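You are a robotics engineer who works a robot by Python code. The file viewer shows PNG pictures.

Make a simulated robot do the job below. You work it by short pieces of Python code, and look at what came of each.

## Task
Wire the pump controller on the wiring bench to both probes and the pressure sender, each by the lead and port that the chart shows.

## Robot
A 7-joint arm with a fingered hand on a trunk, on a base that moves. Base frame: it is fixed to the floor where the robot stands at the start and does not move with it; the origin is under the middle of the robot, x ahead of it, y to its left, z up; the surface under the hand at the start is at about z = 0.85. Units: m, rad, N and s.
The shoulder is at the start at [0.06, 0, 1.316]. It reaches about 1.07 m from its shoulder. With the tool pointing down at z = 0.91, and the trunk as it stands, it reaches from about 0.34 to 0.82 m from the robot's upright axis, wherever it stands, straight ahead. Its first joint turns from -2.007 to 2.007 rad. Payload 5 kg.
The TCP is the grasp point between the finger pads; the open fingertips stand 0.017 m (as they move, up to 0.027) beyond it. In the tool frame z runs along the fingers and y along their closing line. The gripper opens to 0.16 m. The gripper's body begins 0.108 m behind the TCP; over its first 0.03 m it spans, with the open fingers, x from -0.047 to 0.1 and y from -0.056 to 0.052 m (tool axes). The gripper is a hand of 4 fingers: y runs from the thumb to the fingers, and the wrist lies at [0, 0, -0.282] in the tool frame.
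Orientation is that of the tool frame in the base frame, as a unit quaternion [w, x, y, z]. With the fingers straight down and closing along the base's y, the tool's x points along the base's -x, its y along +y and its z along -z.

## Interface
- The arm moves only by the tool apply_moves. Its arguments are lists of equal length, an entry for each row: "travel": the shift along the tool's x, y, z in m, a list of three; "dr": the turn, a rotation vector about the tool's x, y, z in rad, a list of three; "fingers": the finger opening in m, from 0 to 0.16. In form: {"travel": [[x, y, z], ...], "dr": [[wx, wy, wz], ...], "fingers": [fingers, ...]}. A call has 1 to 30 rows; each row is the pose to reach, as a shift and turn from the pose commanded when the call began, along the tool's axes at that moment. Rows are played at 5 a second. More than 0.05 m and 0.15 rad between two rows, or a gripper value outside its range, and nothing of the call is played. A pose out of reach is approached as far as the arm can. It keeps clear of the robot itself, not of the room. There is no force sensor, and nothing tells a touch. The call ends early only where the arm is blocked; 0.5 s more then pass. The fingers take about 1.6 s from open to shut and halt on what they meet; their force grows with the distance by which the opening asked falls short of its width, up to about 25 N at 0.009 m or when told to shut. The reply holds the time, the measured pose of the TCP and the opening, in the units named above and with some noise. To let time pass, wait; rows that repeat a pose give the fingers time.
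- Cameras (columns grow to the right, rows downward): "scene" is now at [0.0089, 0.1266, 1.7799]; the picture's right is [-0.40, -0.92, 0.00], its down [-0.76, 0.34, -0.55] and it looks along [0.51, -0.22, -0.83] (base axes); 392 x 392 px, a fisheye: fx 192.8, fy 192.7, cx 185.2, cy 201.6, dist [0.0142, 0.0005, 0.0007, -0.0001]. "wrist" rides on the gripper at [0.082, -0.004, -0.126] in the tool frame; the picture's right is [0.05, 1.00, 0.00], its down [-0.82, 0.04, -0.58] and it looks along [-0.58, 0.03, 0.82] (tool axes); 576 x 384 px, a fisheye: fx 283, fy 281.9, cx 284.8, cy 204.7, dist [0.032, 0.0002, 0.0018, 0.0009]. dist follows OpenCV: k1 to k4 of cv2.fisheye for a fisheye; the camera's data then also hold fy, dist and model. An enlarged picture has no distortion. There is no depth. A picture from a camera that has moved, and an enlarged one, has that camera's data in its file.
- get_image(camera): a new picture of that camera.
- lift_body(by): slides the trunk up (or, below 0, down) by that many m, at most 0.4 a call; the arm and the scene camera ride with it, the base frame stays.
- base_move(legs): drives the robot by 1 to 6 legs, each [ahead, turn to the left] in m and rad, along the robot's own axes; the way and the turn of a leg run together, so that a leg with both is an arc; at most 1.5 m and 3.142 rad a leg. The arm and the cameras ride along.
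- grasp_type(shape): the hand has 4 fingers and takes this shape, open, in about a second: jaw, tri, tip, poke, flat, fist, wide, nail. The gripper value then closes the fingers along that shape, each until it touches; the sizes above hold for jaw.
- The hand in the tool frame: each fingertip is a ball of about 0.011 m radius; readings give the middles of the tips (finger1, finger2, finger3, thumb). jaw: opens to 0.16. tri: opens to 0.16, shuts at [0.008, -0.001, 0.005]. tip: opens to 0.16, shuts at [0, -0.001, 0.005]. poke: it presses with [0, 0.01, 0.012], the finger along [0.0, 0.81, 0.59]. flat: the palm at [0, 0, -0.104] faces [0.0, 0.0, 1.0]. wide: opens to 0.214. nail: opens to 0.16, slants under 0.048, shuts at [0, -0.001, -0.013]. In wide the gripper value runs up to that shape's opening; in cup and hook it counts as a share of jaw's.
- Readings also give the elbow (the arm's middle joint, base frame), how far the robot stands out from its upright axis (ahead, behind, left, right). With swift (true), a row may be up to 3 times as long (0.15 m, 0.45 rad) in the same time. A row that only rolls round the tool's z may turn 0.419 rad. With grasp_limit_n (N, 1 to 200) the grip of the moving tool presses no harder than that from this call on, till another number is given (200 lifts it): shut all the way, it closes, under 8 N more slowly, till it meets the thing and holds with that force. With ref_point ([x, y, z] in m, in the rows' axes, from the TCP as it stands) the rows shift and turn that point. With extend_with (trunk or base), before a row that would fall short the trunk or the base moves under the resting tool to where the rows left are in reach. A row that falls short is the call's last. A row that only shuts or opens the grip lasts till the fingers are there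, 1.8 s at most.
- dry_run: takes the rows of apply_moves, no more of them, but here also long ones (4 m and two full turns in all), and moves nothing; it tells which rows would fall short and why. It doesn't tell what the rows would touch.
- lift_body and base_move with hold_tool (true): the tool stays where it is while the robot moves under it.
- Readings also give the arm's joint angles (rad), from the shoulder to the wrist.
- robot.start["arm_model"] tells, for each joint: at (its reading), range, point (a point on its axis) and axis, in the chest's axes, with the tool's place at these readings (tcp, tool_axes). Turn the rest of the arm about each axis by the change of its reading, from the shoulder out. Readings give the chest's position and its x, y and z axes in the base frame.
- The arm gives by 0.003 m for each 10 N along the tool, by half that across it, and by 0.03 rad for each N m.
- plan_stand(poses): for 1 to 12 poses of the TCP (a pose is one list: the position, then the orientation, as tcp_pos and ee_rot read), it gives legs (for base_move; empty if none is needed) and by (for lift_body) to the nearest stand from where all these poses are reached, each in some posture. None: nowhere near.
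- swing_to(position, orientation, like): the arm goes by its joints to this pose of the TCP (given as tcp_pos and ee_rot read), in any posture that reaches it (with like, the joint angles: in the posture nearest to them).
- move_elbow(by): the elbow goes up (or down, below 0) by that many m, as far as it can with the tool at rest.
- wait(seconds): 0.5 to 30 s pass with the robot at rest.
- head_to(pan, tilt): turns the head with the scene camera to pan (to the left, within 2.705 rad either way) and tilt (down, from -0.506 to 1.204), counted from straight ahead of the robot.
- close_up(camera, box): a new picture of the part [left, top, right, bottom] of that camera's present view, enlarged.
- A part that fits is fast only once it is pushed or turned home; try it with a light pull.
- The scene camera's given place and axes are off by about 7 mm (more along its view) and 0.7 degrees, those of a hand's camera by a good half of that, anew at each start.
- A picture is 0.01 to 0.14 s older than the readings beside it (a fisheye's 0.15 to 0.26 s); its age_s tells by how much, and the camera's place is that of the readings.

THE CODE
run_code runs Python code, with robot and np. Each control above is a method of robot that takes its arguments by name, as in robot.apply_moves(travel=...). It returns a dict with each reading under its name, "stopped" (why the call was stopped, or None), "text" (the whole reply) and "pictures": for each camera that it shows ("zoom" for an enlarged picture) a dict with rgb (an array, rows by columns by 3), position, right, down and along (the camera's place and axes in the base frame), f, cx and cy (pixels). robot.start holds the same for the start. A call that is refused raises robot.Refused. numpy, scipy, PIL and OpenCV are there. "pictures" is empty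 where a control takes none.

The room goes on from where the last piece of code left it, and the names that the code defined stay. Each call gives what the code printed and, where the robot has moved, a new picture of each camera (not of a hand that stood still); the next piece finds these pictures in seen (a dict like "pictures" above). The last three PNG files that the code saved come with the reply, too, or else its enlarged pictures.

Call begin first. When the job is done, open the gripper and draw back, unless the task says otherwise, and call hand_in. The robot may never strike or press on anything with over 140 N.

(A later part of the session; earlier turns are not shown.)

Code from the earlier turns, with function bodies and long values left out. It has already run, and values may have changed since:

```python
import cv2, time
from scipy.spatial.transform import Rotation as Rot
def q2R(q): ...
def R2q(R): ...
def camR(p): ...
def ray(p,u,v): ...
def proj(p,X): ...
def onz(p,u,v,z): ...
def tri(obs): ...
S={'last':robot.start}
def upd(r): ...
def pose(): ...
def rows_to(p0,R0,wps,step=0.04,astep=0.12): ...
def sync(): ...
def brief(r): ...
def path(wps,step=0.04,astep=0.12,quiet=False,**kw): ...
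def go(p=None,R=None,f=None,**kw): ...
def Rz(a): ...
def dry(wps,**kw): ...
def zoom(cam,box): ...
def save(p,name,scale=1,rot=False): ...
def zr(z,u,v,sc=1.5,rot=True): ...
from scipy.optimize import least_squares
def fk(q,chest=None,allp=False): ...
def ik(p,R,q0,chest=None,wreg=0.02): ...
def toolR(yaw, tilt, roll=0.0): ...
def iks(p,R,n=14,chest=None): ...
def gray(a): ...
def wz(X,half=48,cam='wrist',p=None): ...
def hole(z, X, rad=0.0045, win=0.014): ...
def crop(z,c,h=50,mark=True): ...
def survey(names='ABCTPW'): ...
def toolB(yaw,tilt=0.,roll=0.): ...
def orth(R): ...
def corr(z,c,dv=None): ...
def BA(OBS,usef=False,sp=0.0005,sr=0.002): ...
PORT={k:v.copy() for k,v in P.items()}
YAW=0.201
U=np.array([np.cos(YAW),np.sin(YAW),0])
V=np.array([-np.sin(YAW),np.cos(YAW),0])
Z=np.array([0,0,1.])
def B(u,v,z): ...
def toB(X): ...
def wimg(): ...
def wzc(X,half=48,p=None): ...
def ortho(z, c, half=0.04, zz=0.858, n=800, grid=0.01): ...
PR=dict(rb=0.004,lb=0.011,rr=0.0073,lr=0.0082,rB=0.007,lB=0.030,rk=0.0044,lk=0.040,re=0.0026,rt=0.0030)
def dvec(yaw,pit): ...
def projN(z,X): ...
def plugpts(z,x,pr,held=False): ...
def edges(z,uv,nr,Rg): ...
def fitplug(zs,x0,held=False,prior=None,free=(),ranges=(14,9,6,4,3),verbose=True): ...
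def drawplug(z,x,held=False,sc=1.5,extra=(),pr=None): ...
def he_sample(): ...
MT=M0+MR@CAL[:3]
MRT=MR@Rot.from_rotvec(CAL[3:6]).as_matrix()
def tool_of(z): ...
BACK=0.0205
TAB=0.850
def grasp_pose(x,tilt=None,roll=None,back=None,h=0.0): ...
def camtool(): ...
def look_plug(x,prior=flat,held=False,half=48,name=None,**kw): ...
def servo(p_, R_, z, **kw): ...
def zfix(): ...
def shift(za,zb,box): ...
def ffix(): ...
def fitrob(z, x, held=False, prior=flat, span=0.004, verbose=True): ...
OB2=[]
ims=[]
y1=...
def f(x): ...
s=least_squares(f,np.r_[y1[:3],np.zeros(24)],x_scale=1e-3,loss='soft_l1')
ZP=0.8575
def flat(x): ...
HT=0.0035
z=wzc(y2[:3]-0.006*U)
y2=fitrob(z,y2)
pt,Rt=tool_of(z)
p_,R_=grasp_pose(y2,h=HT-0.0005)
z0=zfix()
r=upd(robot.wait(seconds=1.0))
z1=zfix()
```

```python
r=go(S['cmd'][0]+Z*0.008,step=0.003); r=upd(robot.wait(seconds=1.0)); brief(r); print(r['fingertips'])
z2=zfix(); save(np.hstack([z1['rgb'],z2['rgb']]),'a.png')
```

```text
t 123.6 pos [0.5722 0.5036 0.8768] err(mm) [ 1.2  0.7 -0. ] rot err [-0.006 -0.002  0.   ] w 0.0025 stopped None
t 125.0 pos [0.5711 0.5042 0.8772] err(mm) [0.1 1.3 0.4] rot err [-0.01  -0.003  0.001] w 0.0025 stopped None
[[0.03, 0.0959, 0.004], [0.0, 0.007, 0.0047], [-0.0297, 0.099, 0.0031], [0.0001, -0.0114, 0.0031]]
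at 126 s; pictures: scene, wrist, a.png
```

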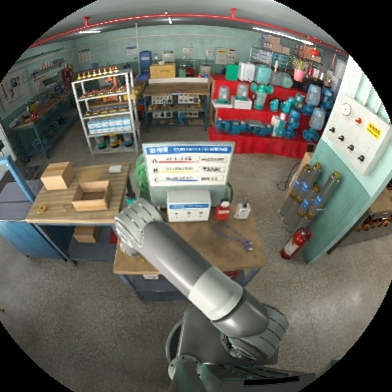

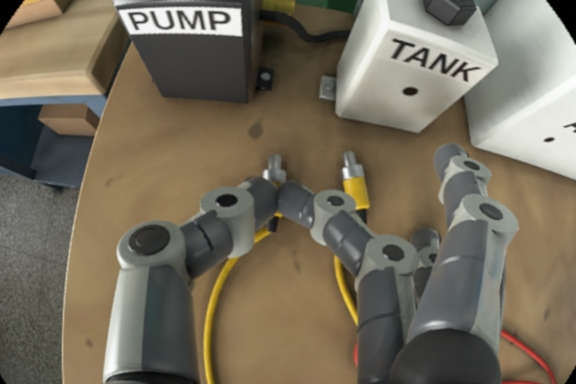

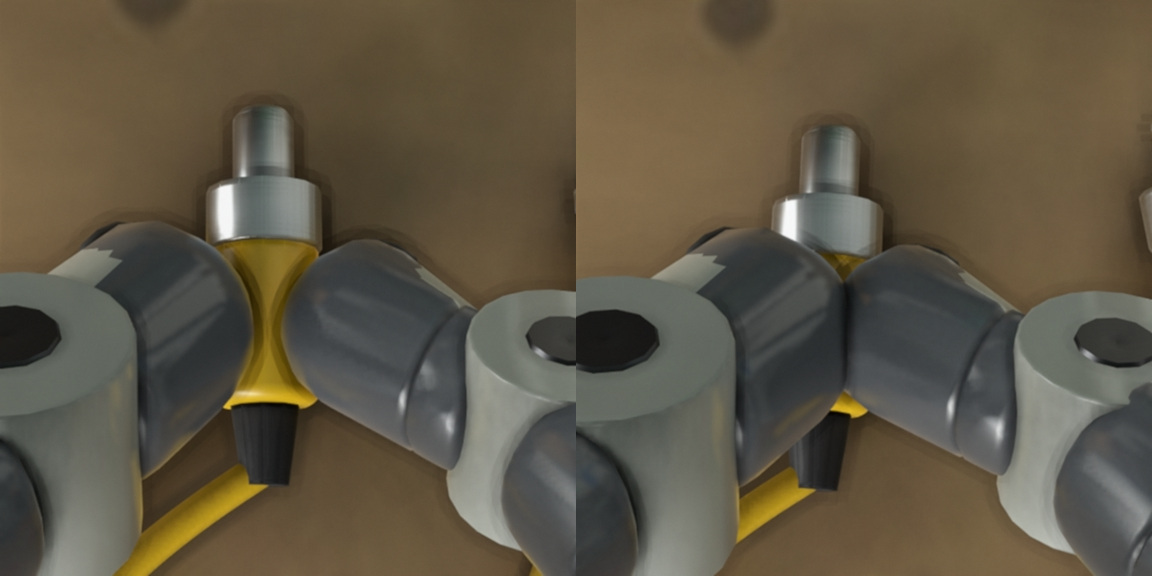

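```python
r=go(S['cmd'][0]+Z*0.02,step=0.008,quiet=True); r=go(B(0.62,0.33,0.95),step=0.03,quiet=True)
def st(lbl):
    r=upd(robot.wait(seconds=1.5)); print(lbl,r['width'],np.array(r['fingertips']).ravel())
st('tip 0 lim6')
go(f=0.0,grasp_limit_n=200,quiet=True); st('tip 0 lim200')
go(f=0.02,quiet=True); st('tip .02')
go(f=0.005,quiet=True); st('tip .005')
go(f=0.0,quiet=True); st('tip 0')
go(f=0.02,grasp_limit_n=6,quiet=True); st('tip .02 lim6')
go(f=0.02,grasp_limit_n=200,quiet=True)
r=upd(robot.grasp_type(shape='nail')); S['f']=0.16; st('nail open')
go(f=0.024,quiet=True); st('nail .024'); za=zfix()
go(f=0.012,quiet=True); st('nail .012')
go(f=0.0,quiet=True); st('nail 0'); zb=zfix()
go(f=0.0,grasp_limit_n=6,quiet=True); st('nail 0 lim 6')
go(f=0.024,grasp_limit_n=200,quiet=True); st('nail .024')
save(np.hstack([za['rgb'],zb['rgb']]),'a.png')
```

```text
tip 0 lim6 0.0001 [ 0.0299  0.0943  0.0042 -0.0001  0.0068  0.0067 -0.0302  0.0941  0.004   0.0007 -0.0111  0.0044]
tip 0 lim200 0.0001 [ 0.0305  0.094   0.0053  0.0002  0.0054  0.006  -0.0294  0.0948  0.0036 -0.0004 -0.0096  0.0027]
tip .02 0.0189 [ 0.0297  0.124  -0.015   0.0001  0.02    0.0064 -0.0301  0.1213 -0.0136 -0.0001 -0.0228  0.0041]
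tip .005 0.0063 [ 0.0297  0.1239 -0.0146 -0.0002  0.0133  0.0057 -0.0301  0.125  -0.015   0.0006 -0.0151  0.0036]
tip 0 0.0 [ 0.0303  0.0959  0.0039 -0.0006  0.0065  0.0044 -0.0303  0.0932  0.0051  0.0001 -0.0099  0.0038]
tip .02 lim6 0.0193 [ 0.0295  0.1253 -0.0148  0.0008  0.0196  0.0057 -0.0298  0.1229 -0.0132  0.0006 -0.0229  0.0042]
nail open 0.16 [ 0.0295  0.1253 -0.0148  0.0002  0.0906  0.0074 -0.0298  0.1229 -0.0132 -0.0007 -0.093   0.0041]
nail .024 0.0235 [ 0.0302  0.1238 -0.0139  0.0002  0.022  -0.0124 -0.0299  0.1247 -0.015   0.0001 -0.0247 -0.0147]
nail .012 0.0125 [ 0.0305  0.1223 -0.0131  0.0003  0.0174 -0.0121 -0.03    0.1233 -0.0126  0.0003 -0.0187 -0.0139]
nail 0 0.0 [ 0.0305  0.0952  0.0036  0.0002  0.0066 -0.0117 -0.0302  0.0998  0.0022 -0.0001 -0.0095 -0.0135]
nail 0 lim 6 0.0 [ 0.0301  0.0955  0.0047  0.0002  0.0066 -0.0117 -0.0294  0.0945  0.0054 -0.0003 -0.0116 -0.014 ]
nail .024 0.0235 [ 0.0302  0.1256 -0.0152  0.      0.0218 -0.0124 -0.0307  0.1251 -0.015   0.0001 -0.0249 -0.014 ]
at 160 s; pictures: scene, wrist, a.png
```

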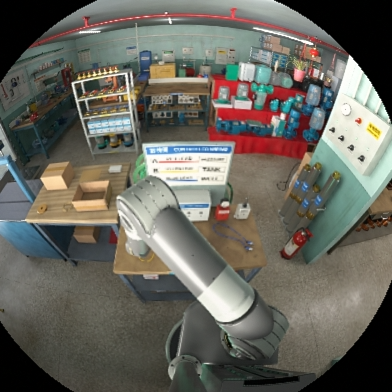

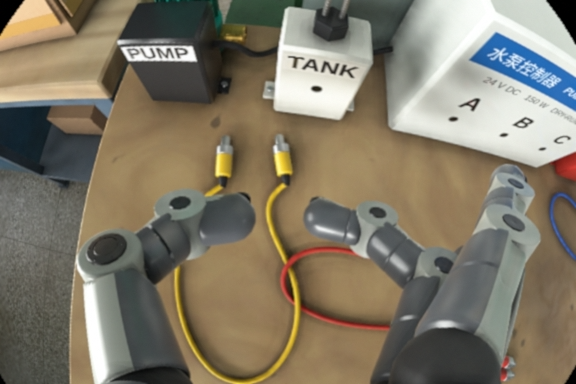

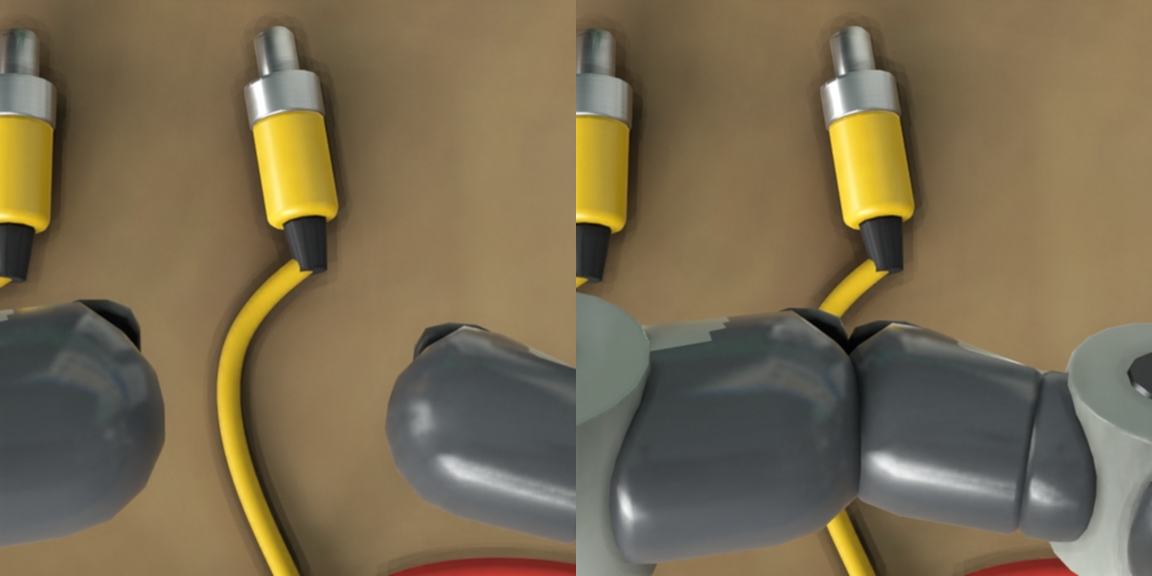

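```python
def touch(tilt,roll,u=0.635,v=0.16,zt=-0.014,verbose=True):
    R_=toolR(YAW,tilt,roll); th=R_@np.array([0,-0.023,zt])
    def P(h): return B(u,v,0)+Z*(TAB+h)-th
    go(P(0.045),R_,quiet=True,step=0.03,astep=0.08); go(P(0.024),quiet=True,step=0.01); out=[]
    for h in np.arange(0.022,0.006,-0.002):
        r=go(P(h),quiet=True); r=upd(robot.wait(seconds=0.5)); pt,Rt=camtool(); pm,Rm=pose()
        ft=np.array(r['fingertips']); hm=((pt+Rt@ft[3])[2]+(pm+Rm@ft[3])[2])/2-TAB
        out.append((round(h*1000),round(hm*1000,1)))
        if hm-h>0.003: break
    print('tilt',tilt,'roll',roll,out,'finger %.1f spare %.1f'%(((pm+Rm@ft[1])[2]-TAB)*1000,((pm+Rm@ft[2])[2]-TAB)*1000),'rot err',np.round(Rot.from_matrix(Rm@R_.T).as_rotvec(),3))
    go(P(0.045),quiet=True,step=0.01)
go(B(0.63,0.14,0.93),f=0.02,quiet=True,step=0.03)
for tilt,roll in [(0.3,0.08),(0.55,0.12),(0.8,0.16)]: touch(tilt,roll)
r=upd(robot.grasp_type(shape='tip')); S['f']=0.16; upd(robot.wait(seconds=1.0)); go(f=0.02,quiet=True)
for tilt,roll in [(0.3,0.0),(0.55,0.02),(0.8,0.07),(1.0,0.12)]: touch(tilt,roll,zt=0.004)
```

```text
tilt 0.3 roll 0.08 [(22, np.float64(21.9)), (20, np.float64(20.0)), (18, np.float64(17.3)), (16, np.float64(16.3)), (14, np.float64(13.1)), (12, np.float64(12.3)), (10, np.float64(13.6))] finger 14.6 spare 16.5 rot err [ 0.001  0.005 -0.004]
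tilt 0.55 roll 0.12 [(22, np.float64(22.5)), (20, np.float64(19.9)), (18, np.float64(18.2)), (16, np.float64(16.6)), (14, np.float64(14.6)), (12, np.float64(13.9)), (10, np.float64(13.7))] finger 17.2 spare 15.5 rot err [0.003 0.001 0.004]
tilt 0.8 roll 0.16 [(22, np.float64(22.6)), (20, np.float64(20.9)), (18, np.float64(18.2)), (16, np.float64(17.0)), (14, np.float64(14.0)), (12, np.float64(13.1)), (10, np.float64(12.3)), (8, np.float64(13.7))] finger 18.5 spare 14.1 rot err [ 0.007 -0.     0.001]
tilt 0.3 roll 0.0 [(22, np.float64(22.4)), (20, np.float64(20.3)), (18, np.float64(18.0)), (16, np.float64(16.7)), (14, np.float64(16.9)), (12, np.float64(15.6))] finger 14.8 spare 20.5 rot err [ 0.005 -0.     0.004]
tilt 0.55 roll 0.02 [(22, np.float64(22.3)), (20, np.float64(21.2)), (18, np.float64(19.1)), (16, np.float64(16.9)), (14, np.float64(16.7)), (12, np.float64(16.0))] finger 16.2 spare 15.0 rot err [ 0.006 -0.001  0.003]
tilt 0.8 roll 0.07 [(22, np.float64(22.0)), (20, np.float64(22.0)), (18, np.float64(18.3)), (16, np.float64(16.5)), (14, np.float64(14.2)), (12, np.float64(14.7)), (10, np.float64(15.2))] finger 17.8 spare 12.6 rot err [ 0.008 -0.009  0.004]
tilt 1.0 roll 0.12 [(22, np.float64(21.3)), (20, np.float64(19.6)), (18, np.float64(17.4)), (16, np.float64(15.6)), (14, np.float64(14.1)), (12, np.float64(14.7)), (10, np.float64(15.3))] finger 20.2 spare 13.8 rot err [ 0.006 -0.007  0.   ]
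at 242 s; pictures: scene, wrist
```

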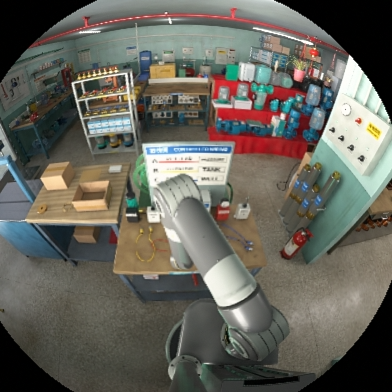

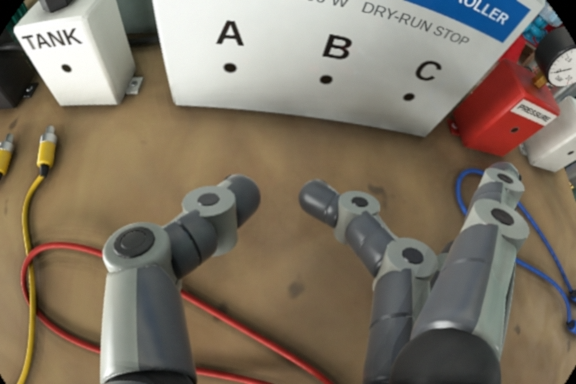

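```python
TILT=0.82; ROLL=0.04
r=go(B(0.63,0.25,0.94),toolR(YAW,TILT,ROLL),0.023,step=0.03,astep=0.08,quiet=True)
p_,R_=grasp_pose(y2,h=0.035); r=go(p_,R_,step=0.02,astep=0.06); upd(robot.wait(seconds=0.8))
z=wzc(y2[:3]-0.006*U); y2=fitrob(z,y2,prior=flat)
p_,R_=grasp_pose(y2,h=0.012); r=servo(p_,R_,z,step=0.008); upd(robot.wait(seconds=0.6))
z=wzc(y2[:3]-0.006*U); y2=fitrob(z,y2,prior=flat)
p_,R_=grasp_pose(y2,h=0.001); r=servo(p_,R_,z,step=0.004); upd(robot.wait(seconds=0.5))
z0=zfix()
r=go(f=0.005,grasp_limit_n=200); r=upd(robot.wait(seconds=1.0)); brief(r); print(r['fingertips'])
z1=zfix(); save(np.hstack([z0['rgb'],z1['rgb']]),'a.png')
```

```text
t 245.5 pos [0.5712 0.5048 0.9018] err(mm) [ 0.3 -0.5  0.8] rot err [-0.003  0.002  0.002] w 0.0218 stopped None
shoulder(uvz) [0.6861 0.3852 0.8575] yaw-bench 0.110 pitch -0.000 med res 0.28 n 80 sd [0.  0.  0.  1.8 0.5] {}
t 247.2 pos [0.5719 0.5074 0.879 ] err(mm) [-0.3  0.9  0. ] rot err [-0.005  0.001  0.002] w 0.0218 stopped None
shoulder(uvz) [0.684  0.3853 0.8575] yaw-bench 0.108 pitch 0.000 med res 0.27 n 81 sd [0.  0.  0.  1.6 0.5] {}
t 248.9 pos [0.5732 0.5056 0.8698] err(mm) [ 1.2 -0.1  1.5] rot err [-0.004 -0.002  0.003] w 0.0219 stopped None
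t 250.7 pos [0.5726 0.5045 0.8704] err(mm) [ 0.6 -1.2  2.1] rot err [-0.009 -0.003  0.005] w 0.0062 stopped None
t 251.9 pos [0.5721 0.5048 0.8702] err(mm) [ 0.1 -0.9  1.9] rot err [-0.011 -0.001  0.009] w 0.0059 stopped None
[[0.0302, 0.1131, -0.0065], [0.0, 0.0112, 0.0053], [-0.0301, 0.1162, -0.0072], [0.0002, -0.0144, 0.0029]]
at 252 s; pictures: scene, wrist, a.png
```

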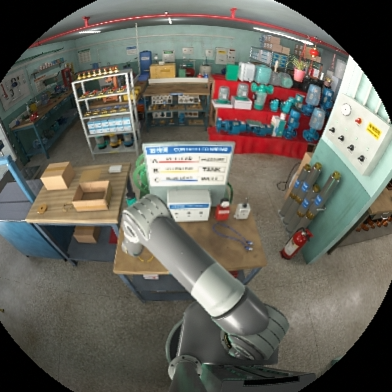

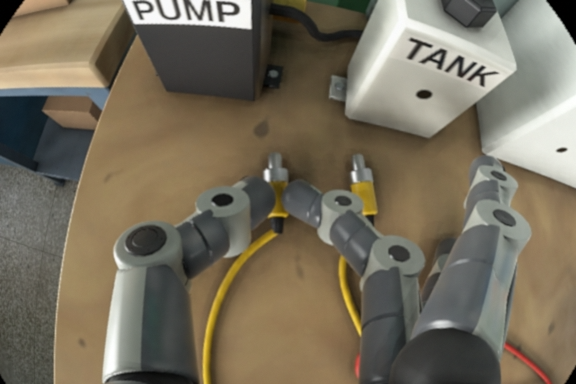

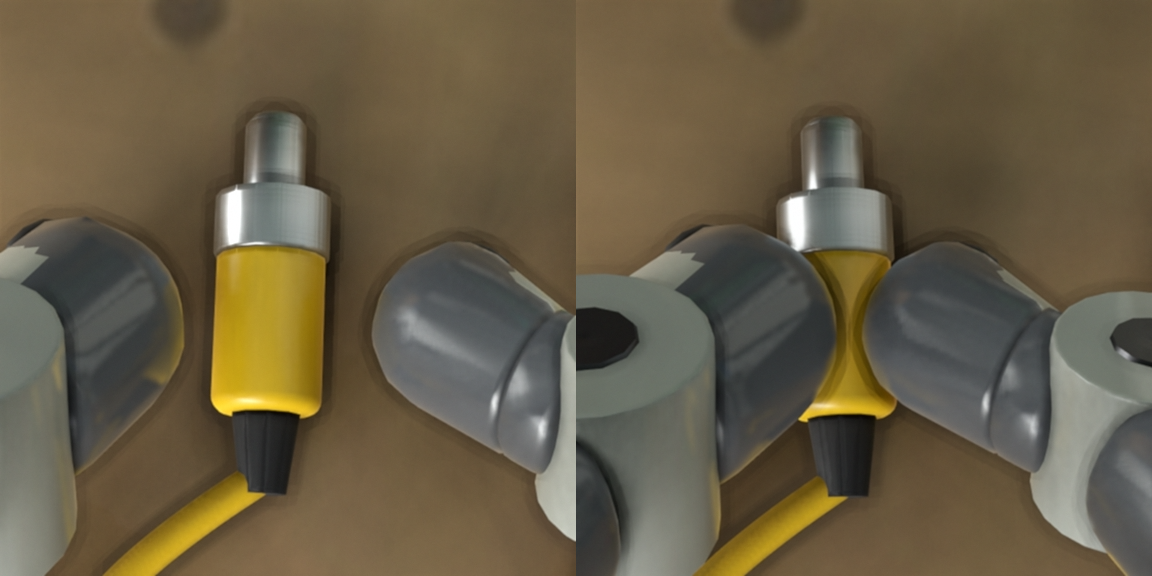

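```python
r=go(S['cmd'][0]+Z*0.010,step=0.003); r=upd(robot.wait(seconds=1.0)); brief(r); print(r['fingertips'])
z2=zfix(); save(np.hstack([z1['rgb'],z2['rgb']]),'a.png')
```

```text
t 253.2 pos [0.5729 0.5061 0.8792] err(mm) [0.9 0.4 0.9] rot err [-0.005  0.001  0.004] w 0.0046 stopped None
t 254.5 pos [0.5729 0.5061 0.8792] err(mm) [0.9 0.4 0.9] rot err [-0.005  0.001  0.004] w 0.0049 stopped None
[[0.0302, 0.1236, -0.0143], [0.0005, 0.0131, 0.0065], [-0.0298, 0.1252, -0.015], [-0.0004, -0.0157, 0.0041]]
at 254 s; pictures: scene, wrist, a.png
```

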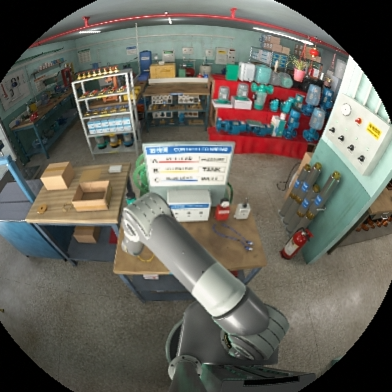

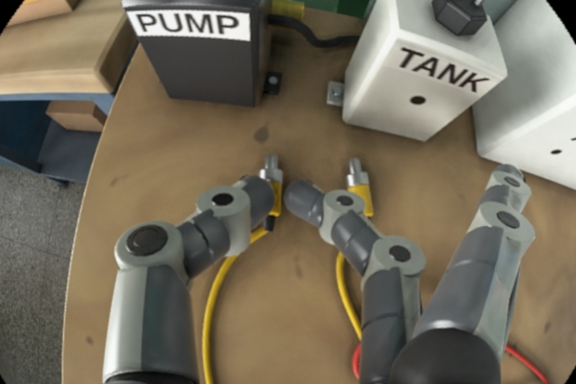

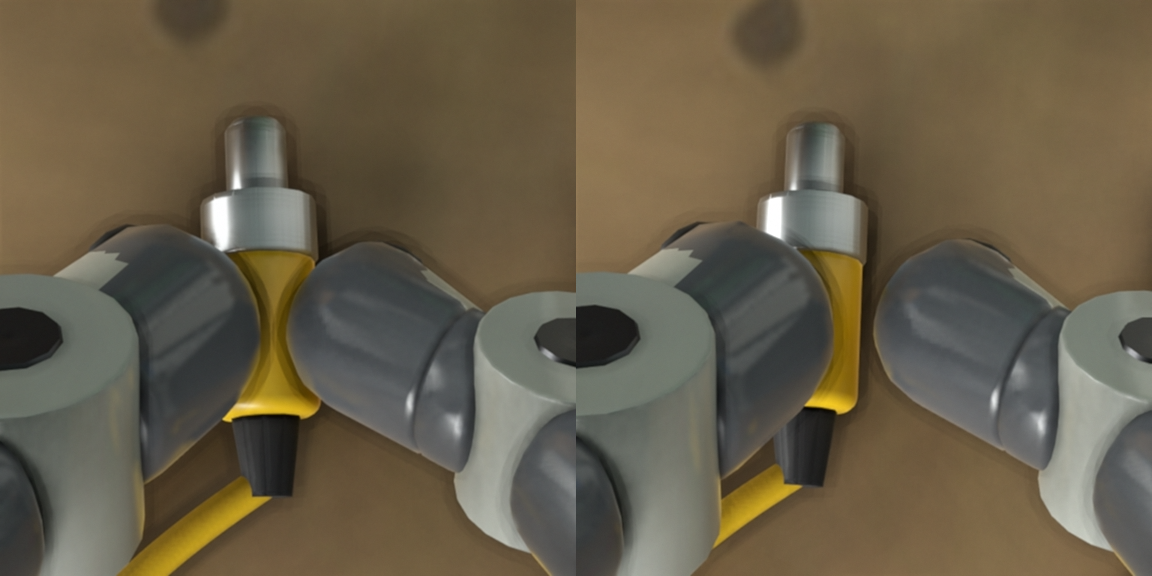

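```python
r=go(S['cmd'][0]+Z*0.04,step=0.01,quiet=True); r=go(B(0.63,0.36,0.94),step=0.03,quiet=True)
r=upd(robot.grasp_type(shape='nail')); S['f']=0.16; upd(robot.wait(seconds=1.0)); go(f=0.023,quiet=True)
PIN=np.array([0,0,-0.013])
def grasp_pose(x,tilt=None,roll=None,back=None,h=0.0):
    R_=toolR(x[3],TILT if tilt is None else tilt,ROLL if roll is None else roll)
    c=x[:3]-dvec(x[3],0)*(BACK if back is None else back)
    p_=c-R_@PIN
    th=p_+R_@np.array([0,-0.024,-0.014]); p_=p_+Z*(TAB+0.013+h-th[2])
    return p_,R_
TILT=0.8; ROLL=0.15; BACK=0.022
p_,R_=grasp_pose(y2,h=0.035); r=go(p_,R_,step=0.02,astep=0.06); upd(robot.wait(seconds=0.8))
z=wzc(y2[:3]-0.006*U); y2=fitrob(z,y2,prior=flat)
p_,R_=grasp_pose(y2,h=0.014); r=servo(p_,R_,z,step=0.008); upd(robot.wait(seconds=0.6))
z=wzc(y2[:3]-0.006*U); y2=fitrob(z,y2,prior=flat); save(drawplug(z,y2),'a.png')
pt,Rt=tool_of(z); print('tool now',toB(pt),'want',toB(grasp_pose(y2)[0]),'cmd',toB(S['cmd'][0]))
for ft in S['last']['fingertips']: print(toB(pt+Rt@np.array(ft)))
save(ortho(wimg(),[0.62,0.30],half=0.15,zz=0.853,grid=0.05),'b.png')
```

```text
t 263.0 pos [0.5825 0.5088 0.8901] err(mm) [ 0.9 -0.2 -1.8] rot err [ 0.001  0.003 -0.002] w 0.0228 stopped None
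shoulder(uvz) [0.6866 0.3893 0.8575] yaw-bench 0.107 pitch -0.000 med res 0.71 n 74 sd [0.  0.  0.  2.1 0.5] {}
t 264.8 pos [0.5839 0.5121 0.8716] err(mm) [ 1.1  0.2 -0.8] rot err [-0.005 -0.    -0.001] w 0.0228 stopped None
shoulder(uvz) [0.6868 0.3896 0.8575] yaw-bench 0.106 pitch 0.000 med res 0.26 n 83 sd [0.  0.  0.  1.5 0.5] {}
tool now [0.6746 0.3853 0.8703] want [0.6743 0.3869 0.8569] cmd [0.6733 0.3852 0.8724]
[0.6992 0.2714 0.919 ]
[0.6681 0.3645 0.8817]
[0.6559 0.2575 0.8793]
[0.6619 0.4094 0.876 ]
at 265 s; pictures: scene, wrist, a.png, b.png
```

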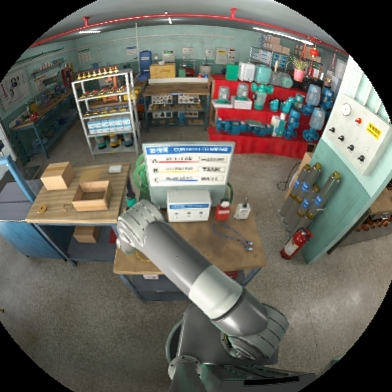

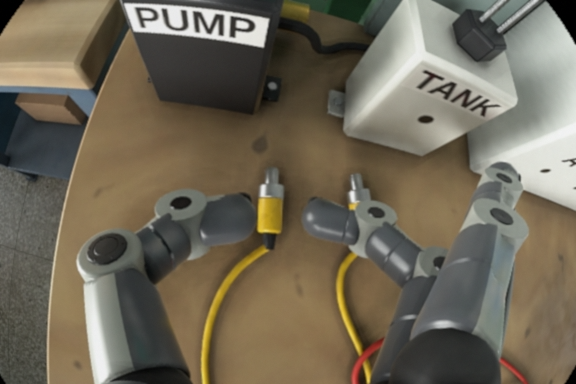

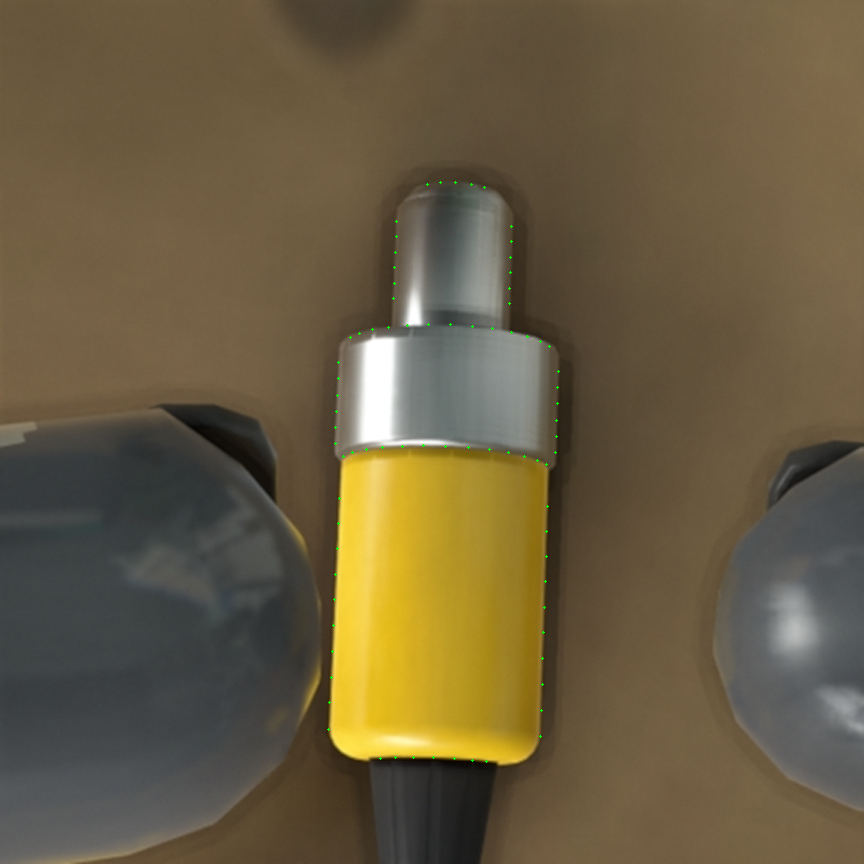

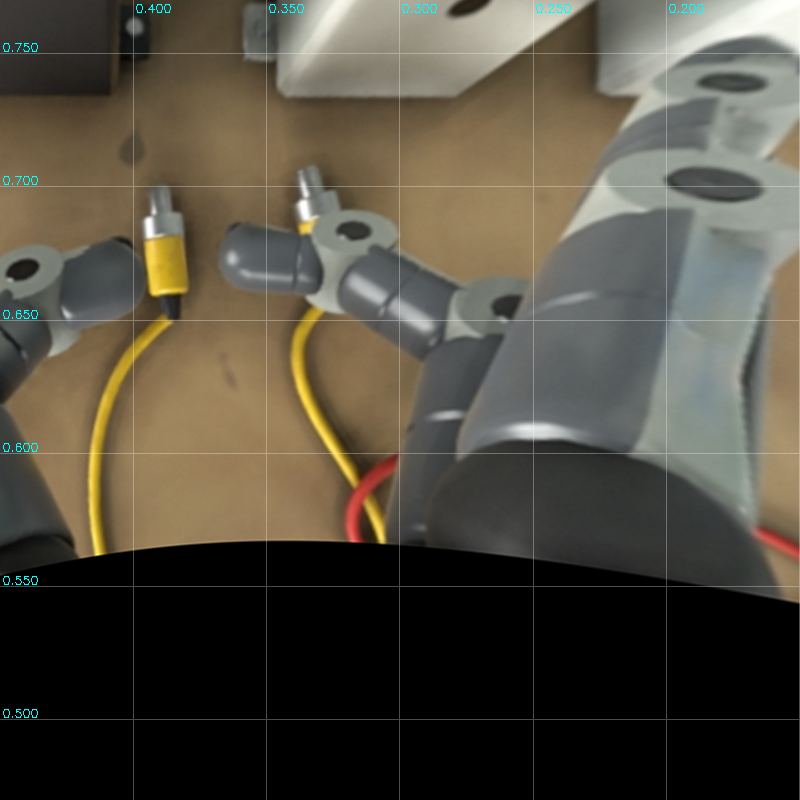

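```python
p_,R_=grasp_pose(y2,h=0.0); r=servo(p_+V*0.001,R_,z,step=0.004); upd(robot.wait(seconds=0.5))
BOX=[222,140,342,260]
z0=zfix()
r=go(f=0.0,grasp_limit_n=5); r=upd(robot.wait(seconds=1.0)); brief(r); print(r['fingertips'])
z1=zfix()
r=go(S['cmd'][0]+Z*0.016,step=0.008); r=upd(robot.wait(seconds=1.0)); brief(r); print(r['fingertips'])
z2=zfix(); save(np.hstack([z0['rgb'],z1['rgb'],z2['rgb']]),'a.png')
```

```text
t 266.5 pos [0.5827 0.5149 0.8599] err(mm) [0.6 0.5 0.9] rot err [-0.005 -0.    -0.   ] w 0.0228 stopped None
t 268.5 pos [0.5827 0.5149 0.8601] err(mm) [0.6 0.5 1.1] rot err [-0.005 -0.    -0.   ] w 0.0048 stopped None
t 269.5 pos [0.5827 0.5129 0.8603] err(mm) [ 0.6 -1.5  1.3] rot err [-0.017 -0.005 -0.001] w 0.0045 stopped None
[[0.0301, 0.1055, 0.0], [-0.0001, 0.0119, -0.0105], [-0.03, 0.108, -0.002], [0.0002, -0.018, -0.013]]
t 270.4 pos [0.5828 0.5134 0.8741] err(mm) [ 0.7 -1.  -0.9] rot err [-0.     0.    -0.001] w 0.0045 stopped None
t 271.4 pos [0.5828 0.5132 0.8742] err(mm) [ 0.7 -1.2 -0.8] rot err [-0.     0.    -0.001] w 0.0045 stopped None
[[0.0298, 0.0992, 0.0029], [-0.0001, 0.0119, -0.0105], [-0.0303, 0.1002, 0.0023], [0.0002, -0.018, -0.013]]
at 271 s; pictures: scene, wrist, a.png
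```

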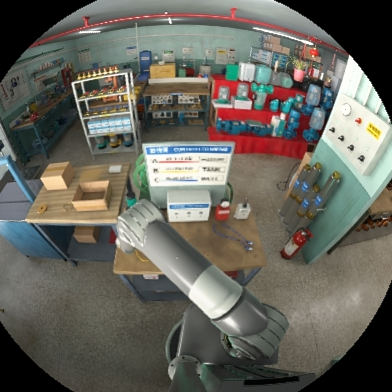

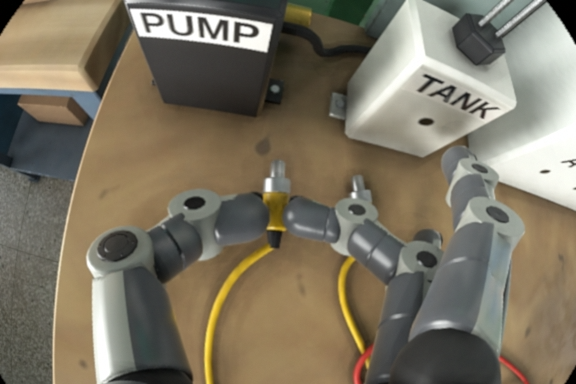

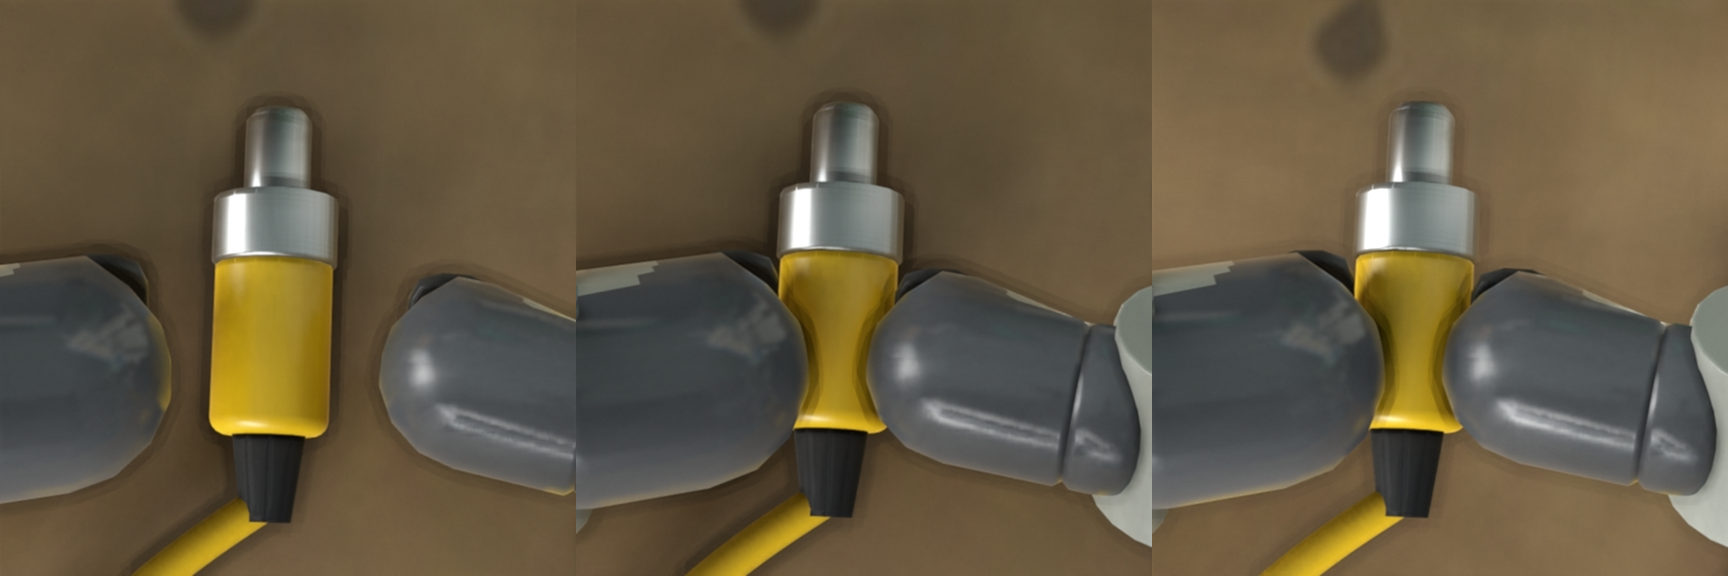

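```python
def to_cam(z,x):
    R_=orth(camR(z)); return R_.T@(x[:3]-z['position']),R_.T@dvec(x[3],x[4])
def from_cam(z,h):
    R_=orth(camR(z)); d=R_@h[1]; return np.r_[z['position']+R_@h[0],np.arctan2(d[1],d[0]),np.arcsin(d[2])]
def in_tool(h): return MT+MRT@h[0],MRT@h[1]
x0=fitrob(z0,y2,prior=flat); print(in_tool(to_cam(z0,x0)))
xf=fitplug([z0],x0,ranges=(4,3,3)); print('free',in_tool(to_cam(z0,xf)))
x1=fitrob(z1,y2,held=True,prior=flat); H1=to_cam(z1,x1); print(in_tool(H1))
xf=fitplug([z1],x1,held=True,ranges=(4,3,3)); print('free',in_tool(to_cam(z1,xf)))
x2=fitplug([z2],from_cam(z2,H1),held=True,ranges=(4,3,3)); H2=to_cam(z2,x2); print('free',in_tool(H2))
ims=[]
for lim in (3,2,1):
    r=go(f=0.0,grasp_limit_n=lim,quiet=True); r=upd(robot.wait(seconds=1.5)); print(lim,r['width'],r['fingertips'])
    z3=zfix(); x3=fitplug([z3],from_cam(z3,H1),held=True,ranges=(6,4,3,3)); print('free',in_tool(to_cam(z3,x3))); ims.append(drawplug(z3,x3,True,sc=1))
    if np.linalg.norm(to_cam(z3,x3)[0]-H2[0])>0.003: break
r=go(f=0.0,grasp_limit_n=5,quiet=True)
save(np.hstack(ims),'a.png')
```

```text
shoulder(uvz) [0.687  0.389  0.8575] yaw-bench 0.107 pitch 0.000 med res 0.26 n 84 sd [0.  0.  0.  1.7 0.5] {}
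(array([ 0.0084, -0.0003,  0.0098]), array([ 0.6993, -0.001 ,  0.7149]))
shoulder(uvz) [0.6869 0.3891 0.8578] yaw-bench 0.108 pitch 0.007 med res 0.24 n 82 sd [0.1 0.  0.2 2.1 7.7] {}
free (array([ 0.0085, -0.0003,  0.0096]), array([ 0.7042, -0.0009,  0.71  ]))
shoulder(uvz) [0.6853 0.3903 0.8575] yaw-bench 0.094 pitch -0.000 med res 0.49 n 70 sd [0.  0.  0.  3.3 0.5] {}
(array([ 0.0083, -0.0016,  0.011 ]), array([0.6987, 0.0119, 0.7153]))
shoulder(uvz) [0.685  0.3904 0.8586] yaw-bench 0.094 pitch -0.009 med res 0.27 n 68 sd [0.1 0.  0.3 3.2 8.3] {}
free (array([ 0.0089, -0.0016,  0.01  ]), array([0.6921, 0.0099, 0.7218]))
shoulder(uvz) [0.687  0.3904 0.8728] yaw-bench 0.105 pitch -0.013 med res 0.60 n 57 sd [ 0.1  0.   0.3  3.9 10.4] {}
free (array([ 0.0087, -0.0017,  0.0101]), array([ 0.6882, -0.0006,  0.7255]))
3 0.0041 [[0.03, 0.1097, -0.0034], [-0.0001, 0.0119, -0.0105], [-0.0304, 0.1095, -0.0024], [-0.0006, -0.0175, -0.0129]]
shoulder(uvz) [0.6872 0.39   0.8727] yaw-bench 0.081 pitch 0.013 med res 0.68 n 53 sd [ 0.1  0.   0.3  4.4 12. ] {}
free (array([ 0.0087, -0.0012,  0.0103]), array([0.7042, 0.0274, 0.7095]))
2 0.0048 [[0.0296, 0.1159, -0.0076], [-0.0001, 0.0119, -0.0105], [-0.0303, 0.1145, -0.0075], [0.0, -0.0166, -0.0143]]
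shoulder(uvz) [0.6867 0.3901 0.873 ] yaw-bench 0.096 pitch -0.021 med res 0.52 n 53 sd [ 0.1  0.   0.4  4.  10.5] {}
free (array([ 0.0087, -0.0014,  0.0097]), array([0.6819, 0.008 , 0.7314]))
1 0.0045 [[0.0297, 0.1201, -0.0114], [0.0001, 0.011, -0.0107], [-0.0299, 0.1148, -0.0077], [-0.0002, -0.0176, -0.0139]]
shoulder(uvz) [0.6869 0.3904 0.8727] yaw-bench 0.115 pitch 0.007 med res 0.48 n 61 sd [ 0.1  0.   0.3  3.8 10.3] {}
free (array([ 0.0087, -0.0016,  0.0101]), array([ 0.7038, -0.0072,  0.7103]))
at 278 s; pictures: scene, wrist, a.png
```

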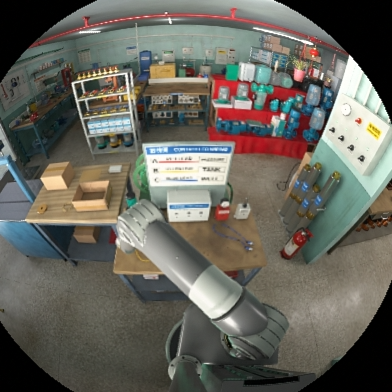

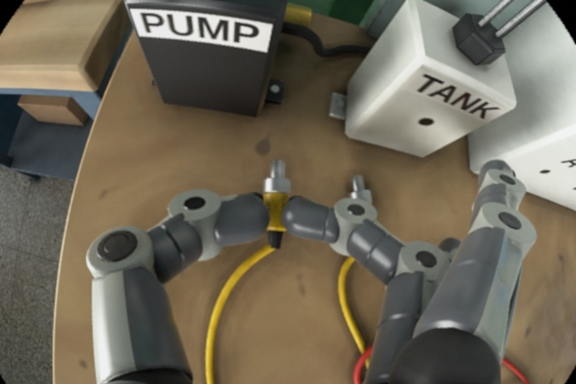

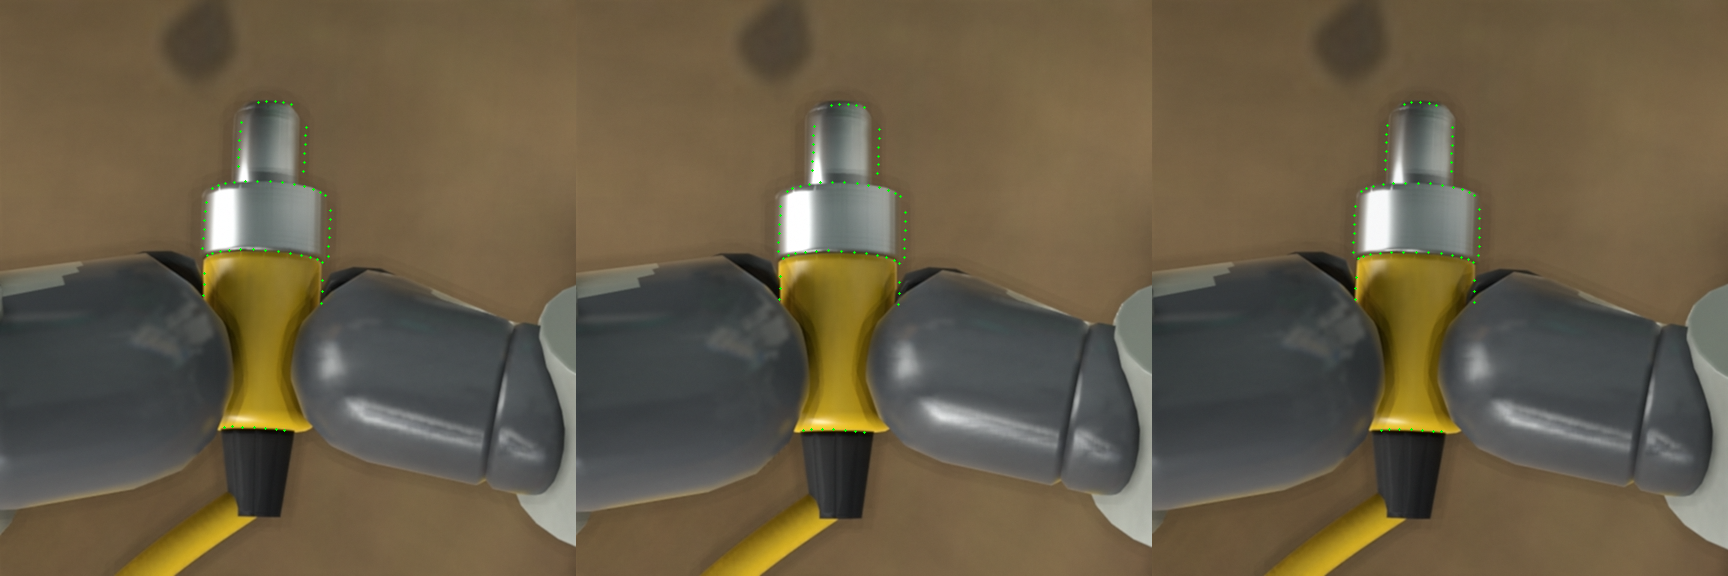

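```python
def feat(z):
    if '_g' not in z or not z.get('_c'):
        L=np.log(cv2.GaussianBlur(np.asarray(z['rgb']).astype(np.float32),(0,0),0.9)+12)
        z['_g']=np.stack([(L[...,0]-L[...,2])*150,(L[...,0]-L[...,1])*150,L.mean(2)*28],-1).astype(np.float32); z['_c']=True
    return z
_pp=plugpts
def plugpts(z,x,pr,held=False):
    uv,nr,K=_pp(z,x,pr,held)
    Sx=x[:3]; d=dvec(x[3],x[4]); w=z['position']-Sx; a=w-d*(w@d); h=np.linalg.norm(a); a/=h; b=np.cross(d,a); P=[];T=[]
    for sg in (1,-1):
        for s in np.linspace(0.0305,0.035,4):
            rr=pr['rk']+(pr['re']-pr['rk'])*(s-0.028)/0.010; e=a*rr/h+sg*b; P.append(Sx-d*s+rr*e); T.append(-d*0.01+e*(pr['re']-pr['rk']))
    P=np.array(P); T=np.array(T); u2=projN(z,P); t=projN(z,P+1e-2*T)-u2; t/=np.linalg.norm(t,axis=1)[:,None]
    return np.vstack([u2,uv]),np.vstack([np.stack([-t[:,1],t[:,0]],1),nr]),np.r_[['bs']*8,K]
for zz_ in (z0,z1,z2,z3): feat(zz_)
x0=fitplug([z0],x0,prior=flat,free=('rb','lb','rr','lr','rB','lB','rk','re'),ranges=(5,4,3,3))
for zz_ in (z1,z2,z3):
    xx=fitplug([zz_],from_cam(zz_,H1),held=True,ranges=(6,4,3,3)); print(in_tool(to_cam(zz_,xx)))
save(drawplug(z3,xx,True),'a.png')
```

```text
shoulder(uvz) [0.6872 0.3892 0.8575] yaw-bench 0.105 pitch 0.000 med res 0.48 n 88 sd [0.1 0.  0.  1.7 0.5] {'rb': np.float64(4.0), 'lb': np.float64(10.82), 'rr': np.float64(7.26), 'lr': np.float64(8.43), 'rB': np.float64(6.94), 'lB': np.float64(28.49), 'rk': np.float64(4.22), 're': np.float64(2.74)}
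shoulder(uvz) [0.6847 0.3906 0.8596] yaw-bench 0.092 pitch -0.001 med res 0.38 n 72 sd [0.1 0.  0.3 2.1 8.7] {}
(array([ 0.0094, -0.0016,  0.0091]), array([0.6975, 0.0134, 0.7164]))
shoulder(uvz) [0.6869 0.3905 0.8736] yaw-bench 0.097 pitch 0.013 med res 0.61 n 71 sd [0.1 0.  0.3 2.1 8.9] {}
(array([ 0.0092, -0.0016,  0.0094]), array([0.7061, 0.0118, 0.708 ]))
shoulder(uvz) [0.6867 0.3904 0.8739] yaw-bench 0.103 pitch 0.022 med res 0.51 n 70 sd [0.1 0.  0.3 2.  8.6] {}
(array([ 0.0093, -0.0015,  0.009 ]), array([0.7127, 0.0075, 0.7014]))
at 278 s; pictures: a.png
```

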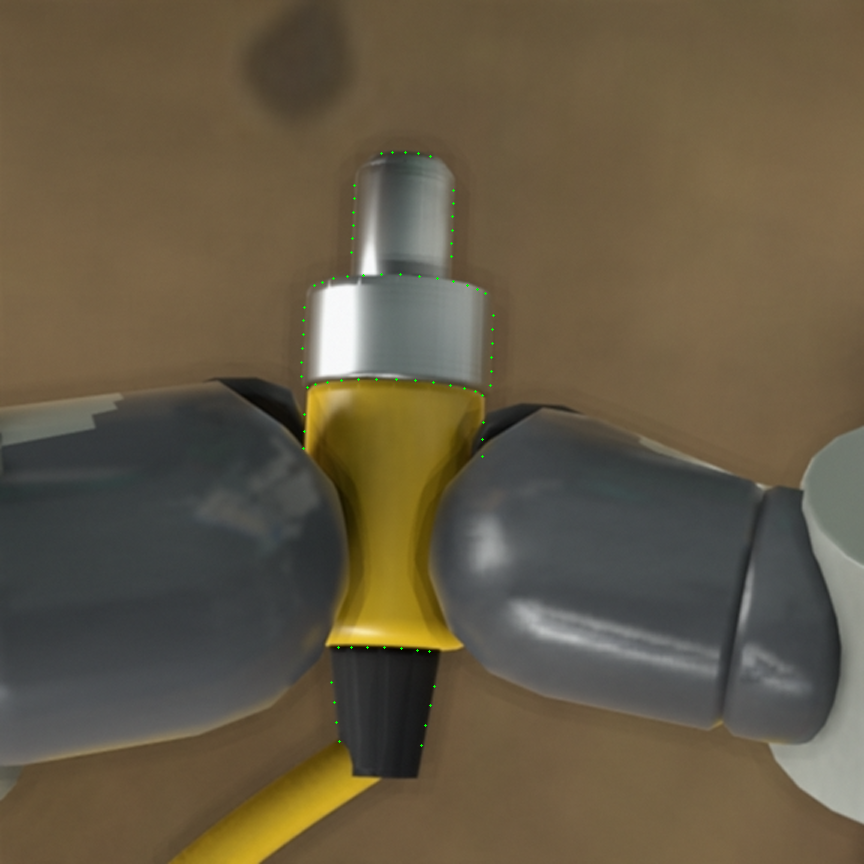

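```python
FREE=('rb','lb','rr','lr','rB','lB','rk','re'); LL=[]
for zz_,xx in [(o['z'],o['x']) for o in OB2 if o['n']=='y1'][1:]+[(z0,x0[:5]),(z,y2)]:
    feat(zz_); xx=fitplug([zz_],xx,prior=flat,free=FREE,ranges=(5,4,3,3),verbose=False); LL.append(xx[5:]); print(np.round(xx[5:]*1000,2))
PR.update(dict(zip(FREE,np.median(LL,0)))); print(PR)
HH=[]
for zz_ in (z1,z2,z3):
    xx=fitplug([zz_],from_cam(zz_,H1),held=True,ranges=(6,4,3,3)); HH.append(to_cam(zz_,xx)); print(in_tool(HH[-1]))
def avgH(HH):
    d=np.mean([h[1] for h in HH],0); return np.mean([h[0] for h in HH],0),d/np.linalg.norm(d)
H=avgH(HH[1:])
def plug_pose(H,tip,yaw,roll,pitch=0.):
    # tool pose that puts the held plug's tip at `tip`, heading `yaw`, with the closing line rolled by `roll`
    s,d=in_tool(H); y=np.array([0,1.,0]); y=y-d*(y@d); y/=np.linalg.norm(y); A=np.stack([d,y,np.cross(d,y)],1)
    D=dvec(yaw,pitch); Y=np.cross(D,Z); Y/=np.linalg.norm(Y); Y=Rot.from_rotvec(-roll*D).as_matrix()@Y
    R_=np.stack([D,Y,np.cross(D,Y)],1)@A.T
    return tip-R_@(s+d*0.011),R_
p_,R_=plug_pose(H,PORT['T']-U*0.02,YAW-0.07,0.15)
r=go(S['cmd'][0]+Z*0.03-U*0.005,step=0.01,quiet=True,grasp_limit_n=4)
r=go(p_,R_,step=0.015,astep=0.05); r=upd(robot.wait(seconds=0.8))
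z=feat(zfix()); x=fitplug([z],from_cam(z,H),held=True,ranges=(6,4,3,3)); print(in_tool(to_cam(z,x)),r['fingertips'])
save(drawplug(z,x,True,extra=[PORT['T']]),'a.png')
```

```text
[ 4.04 10.92  7.44  9.24  7.25 29.34  4.36  3.27]
[ 4.04 11.06  7.52  8.49  7.23 28.61  4.35  2.86]
[ 4.01 11.07  7.56  8.19  7.28 28.38  4.45  2.92]
[ 3.99 10.82  7.25  8.43  6.93 28.48  4.23  2.74]
[ 4.   10.97  7.5   8.34  6.94 28.26  4.27  2.66]
{'rb': np.float64(0.004014595024187119), 'lb': np.float64(0.010968963553835021), 'rr': np.float64(0.007499173491580591), 'lr': np.float64(0.008430167021858302), 'rB': np.float64(0.007229488884126149), 'lB': np.float64(0.028484534882904117), 'rk': np.float64(0.004348225041036824), 'lk': 0.04, 're': np.float64(0.002863755917428532), 'rt': 0.003}
shoulder(uvz) [0.6853 0.3903 0.8578] yaw-bench 0.090 pitch -0.010 med res 0.26 n 72 sd [0.1 0.  0.3 1.9 8. ] {}
(array([ 0.0085, -0.0016,  0.0108]), array([0.6913, 0.0141, 0.7225]))
shoulder(uvz) [0.6875 0.3903 0.8716] yaw-bench 0.095 pitch 0.005 med res 0.51 n 72 sd [0.1 0.  0.3 1.9 8.5] {}
(array([ 0.0082, -0.0016,  0.0113]), array([0.7003, 0.0128, 0.7137]))
shoulder(uvz) [0.6873 0.3902 0.8721] yaw-bench 0.101 pitch 0.015 med res 0.46 n 70 sd [0.1 0.  0.3 1.9 8.3] {}
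(array([ 0.0084, -0.0016,  0.0108]), array([0.7076, 0.008 , 0.7066]))
t 281.5 pos [0.6128 0.442  0.9031] err(mm) [ 0.8 -0.1  0.7] rot err [-0.002 -0.003 -0.   ] w 0.004 stopped None
shoulder(uvz) [0.7016 0.3133 0.902 ] yaw-bench -0.034 pitch 0.055 med res 0.54 n 72 sd [0.1 0.  0.3 2.  8.7] {}
(array([ 0.0088, -0.0018,  0.0107]), array([ 0.7434, -0.0149,  0.6687])) [[0.03, 0.1038, -0.0014], [0.0001, 0.011, -0.0107], [-0.0305, 0.1068, -0.0011], [0.0, -0.0165, -0.0139]]
at 282 s; pictures: scene, wrist, a.png
```

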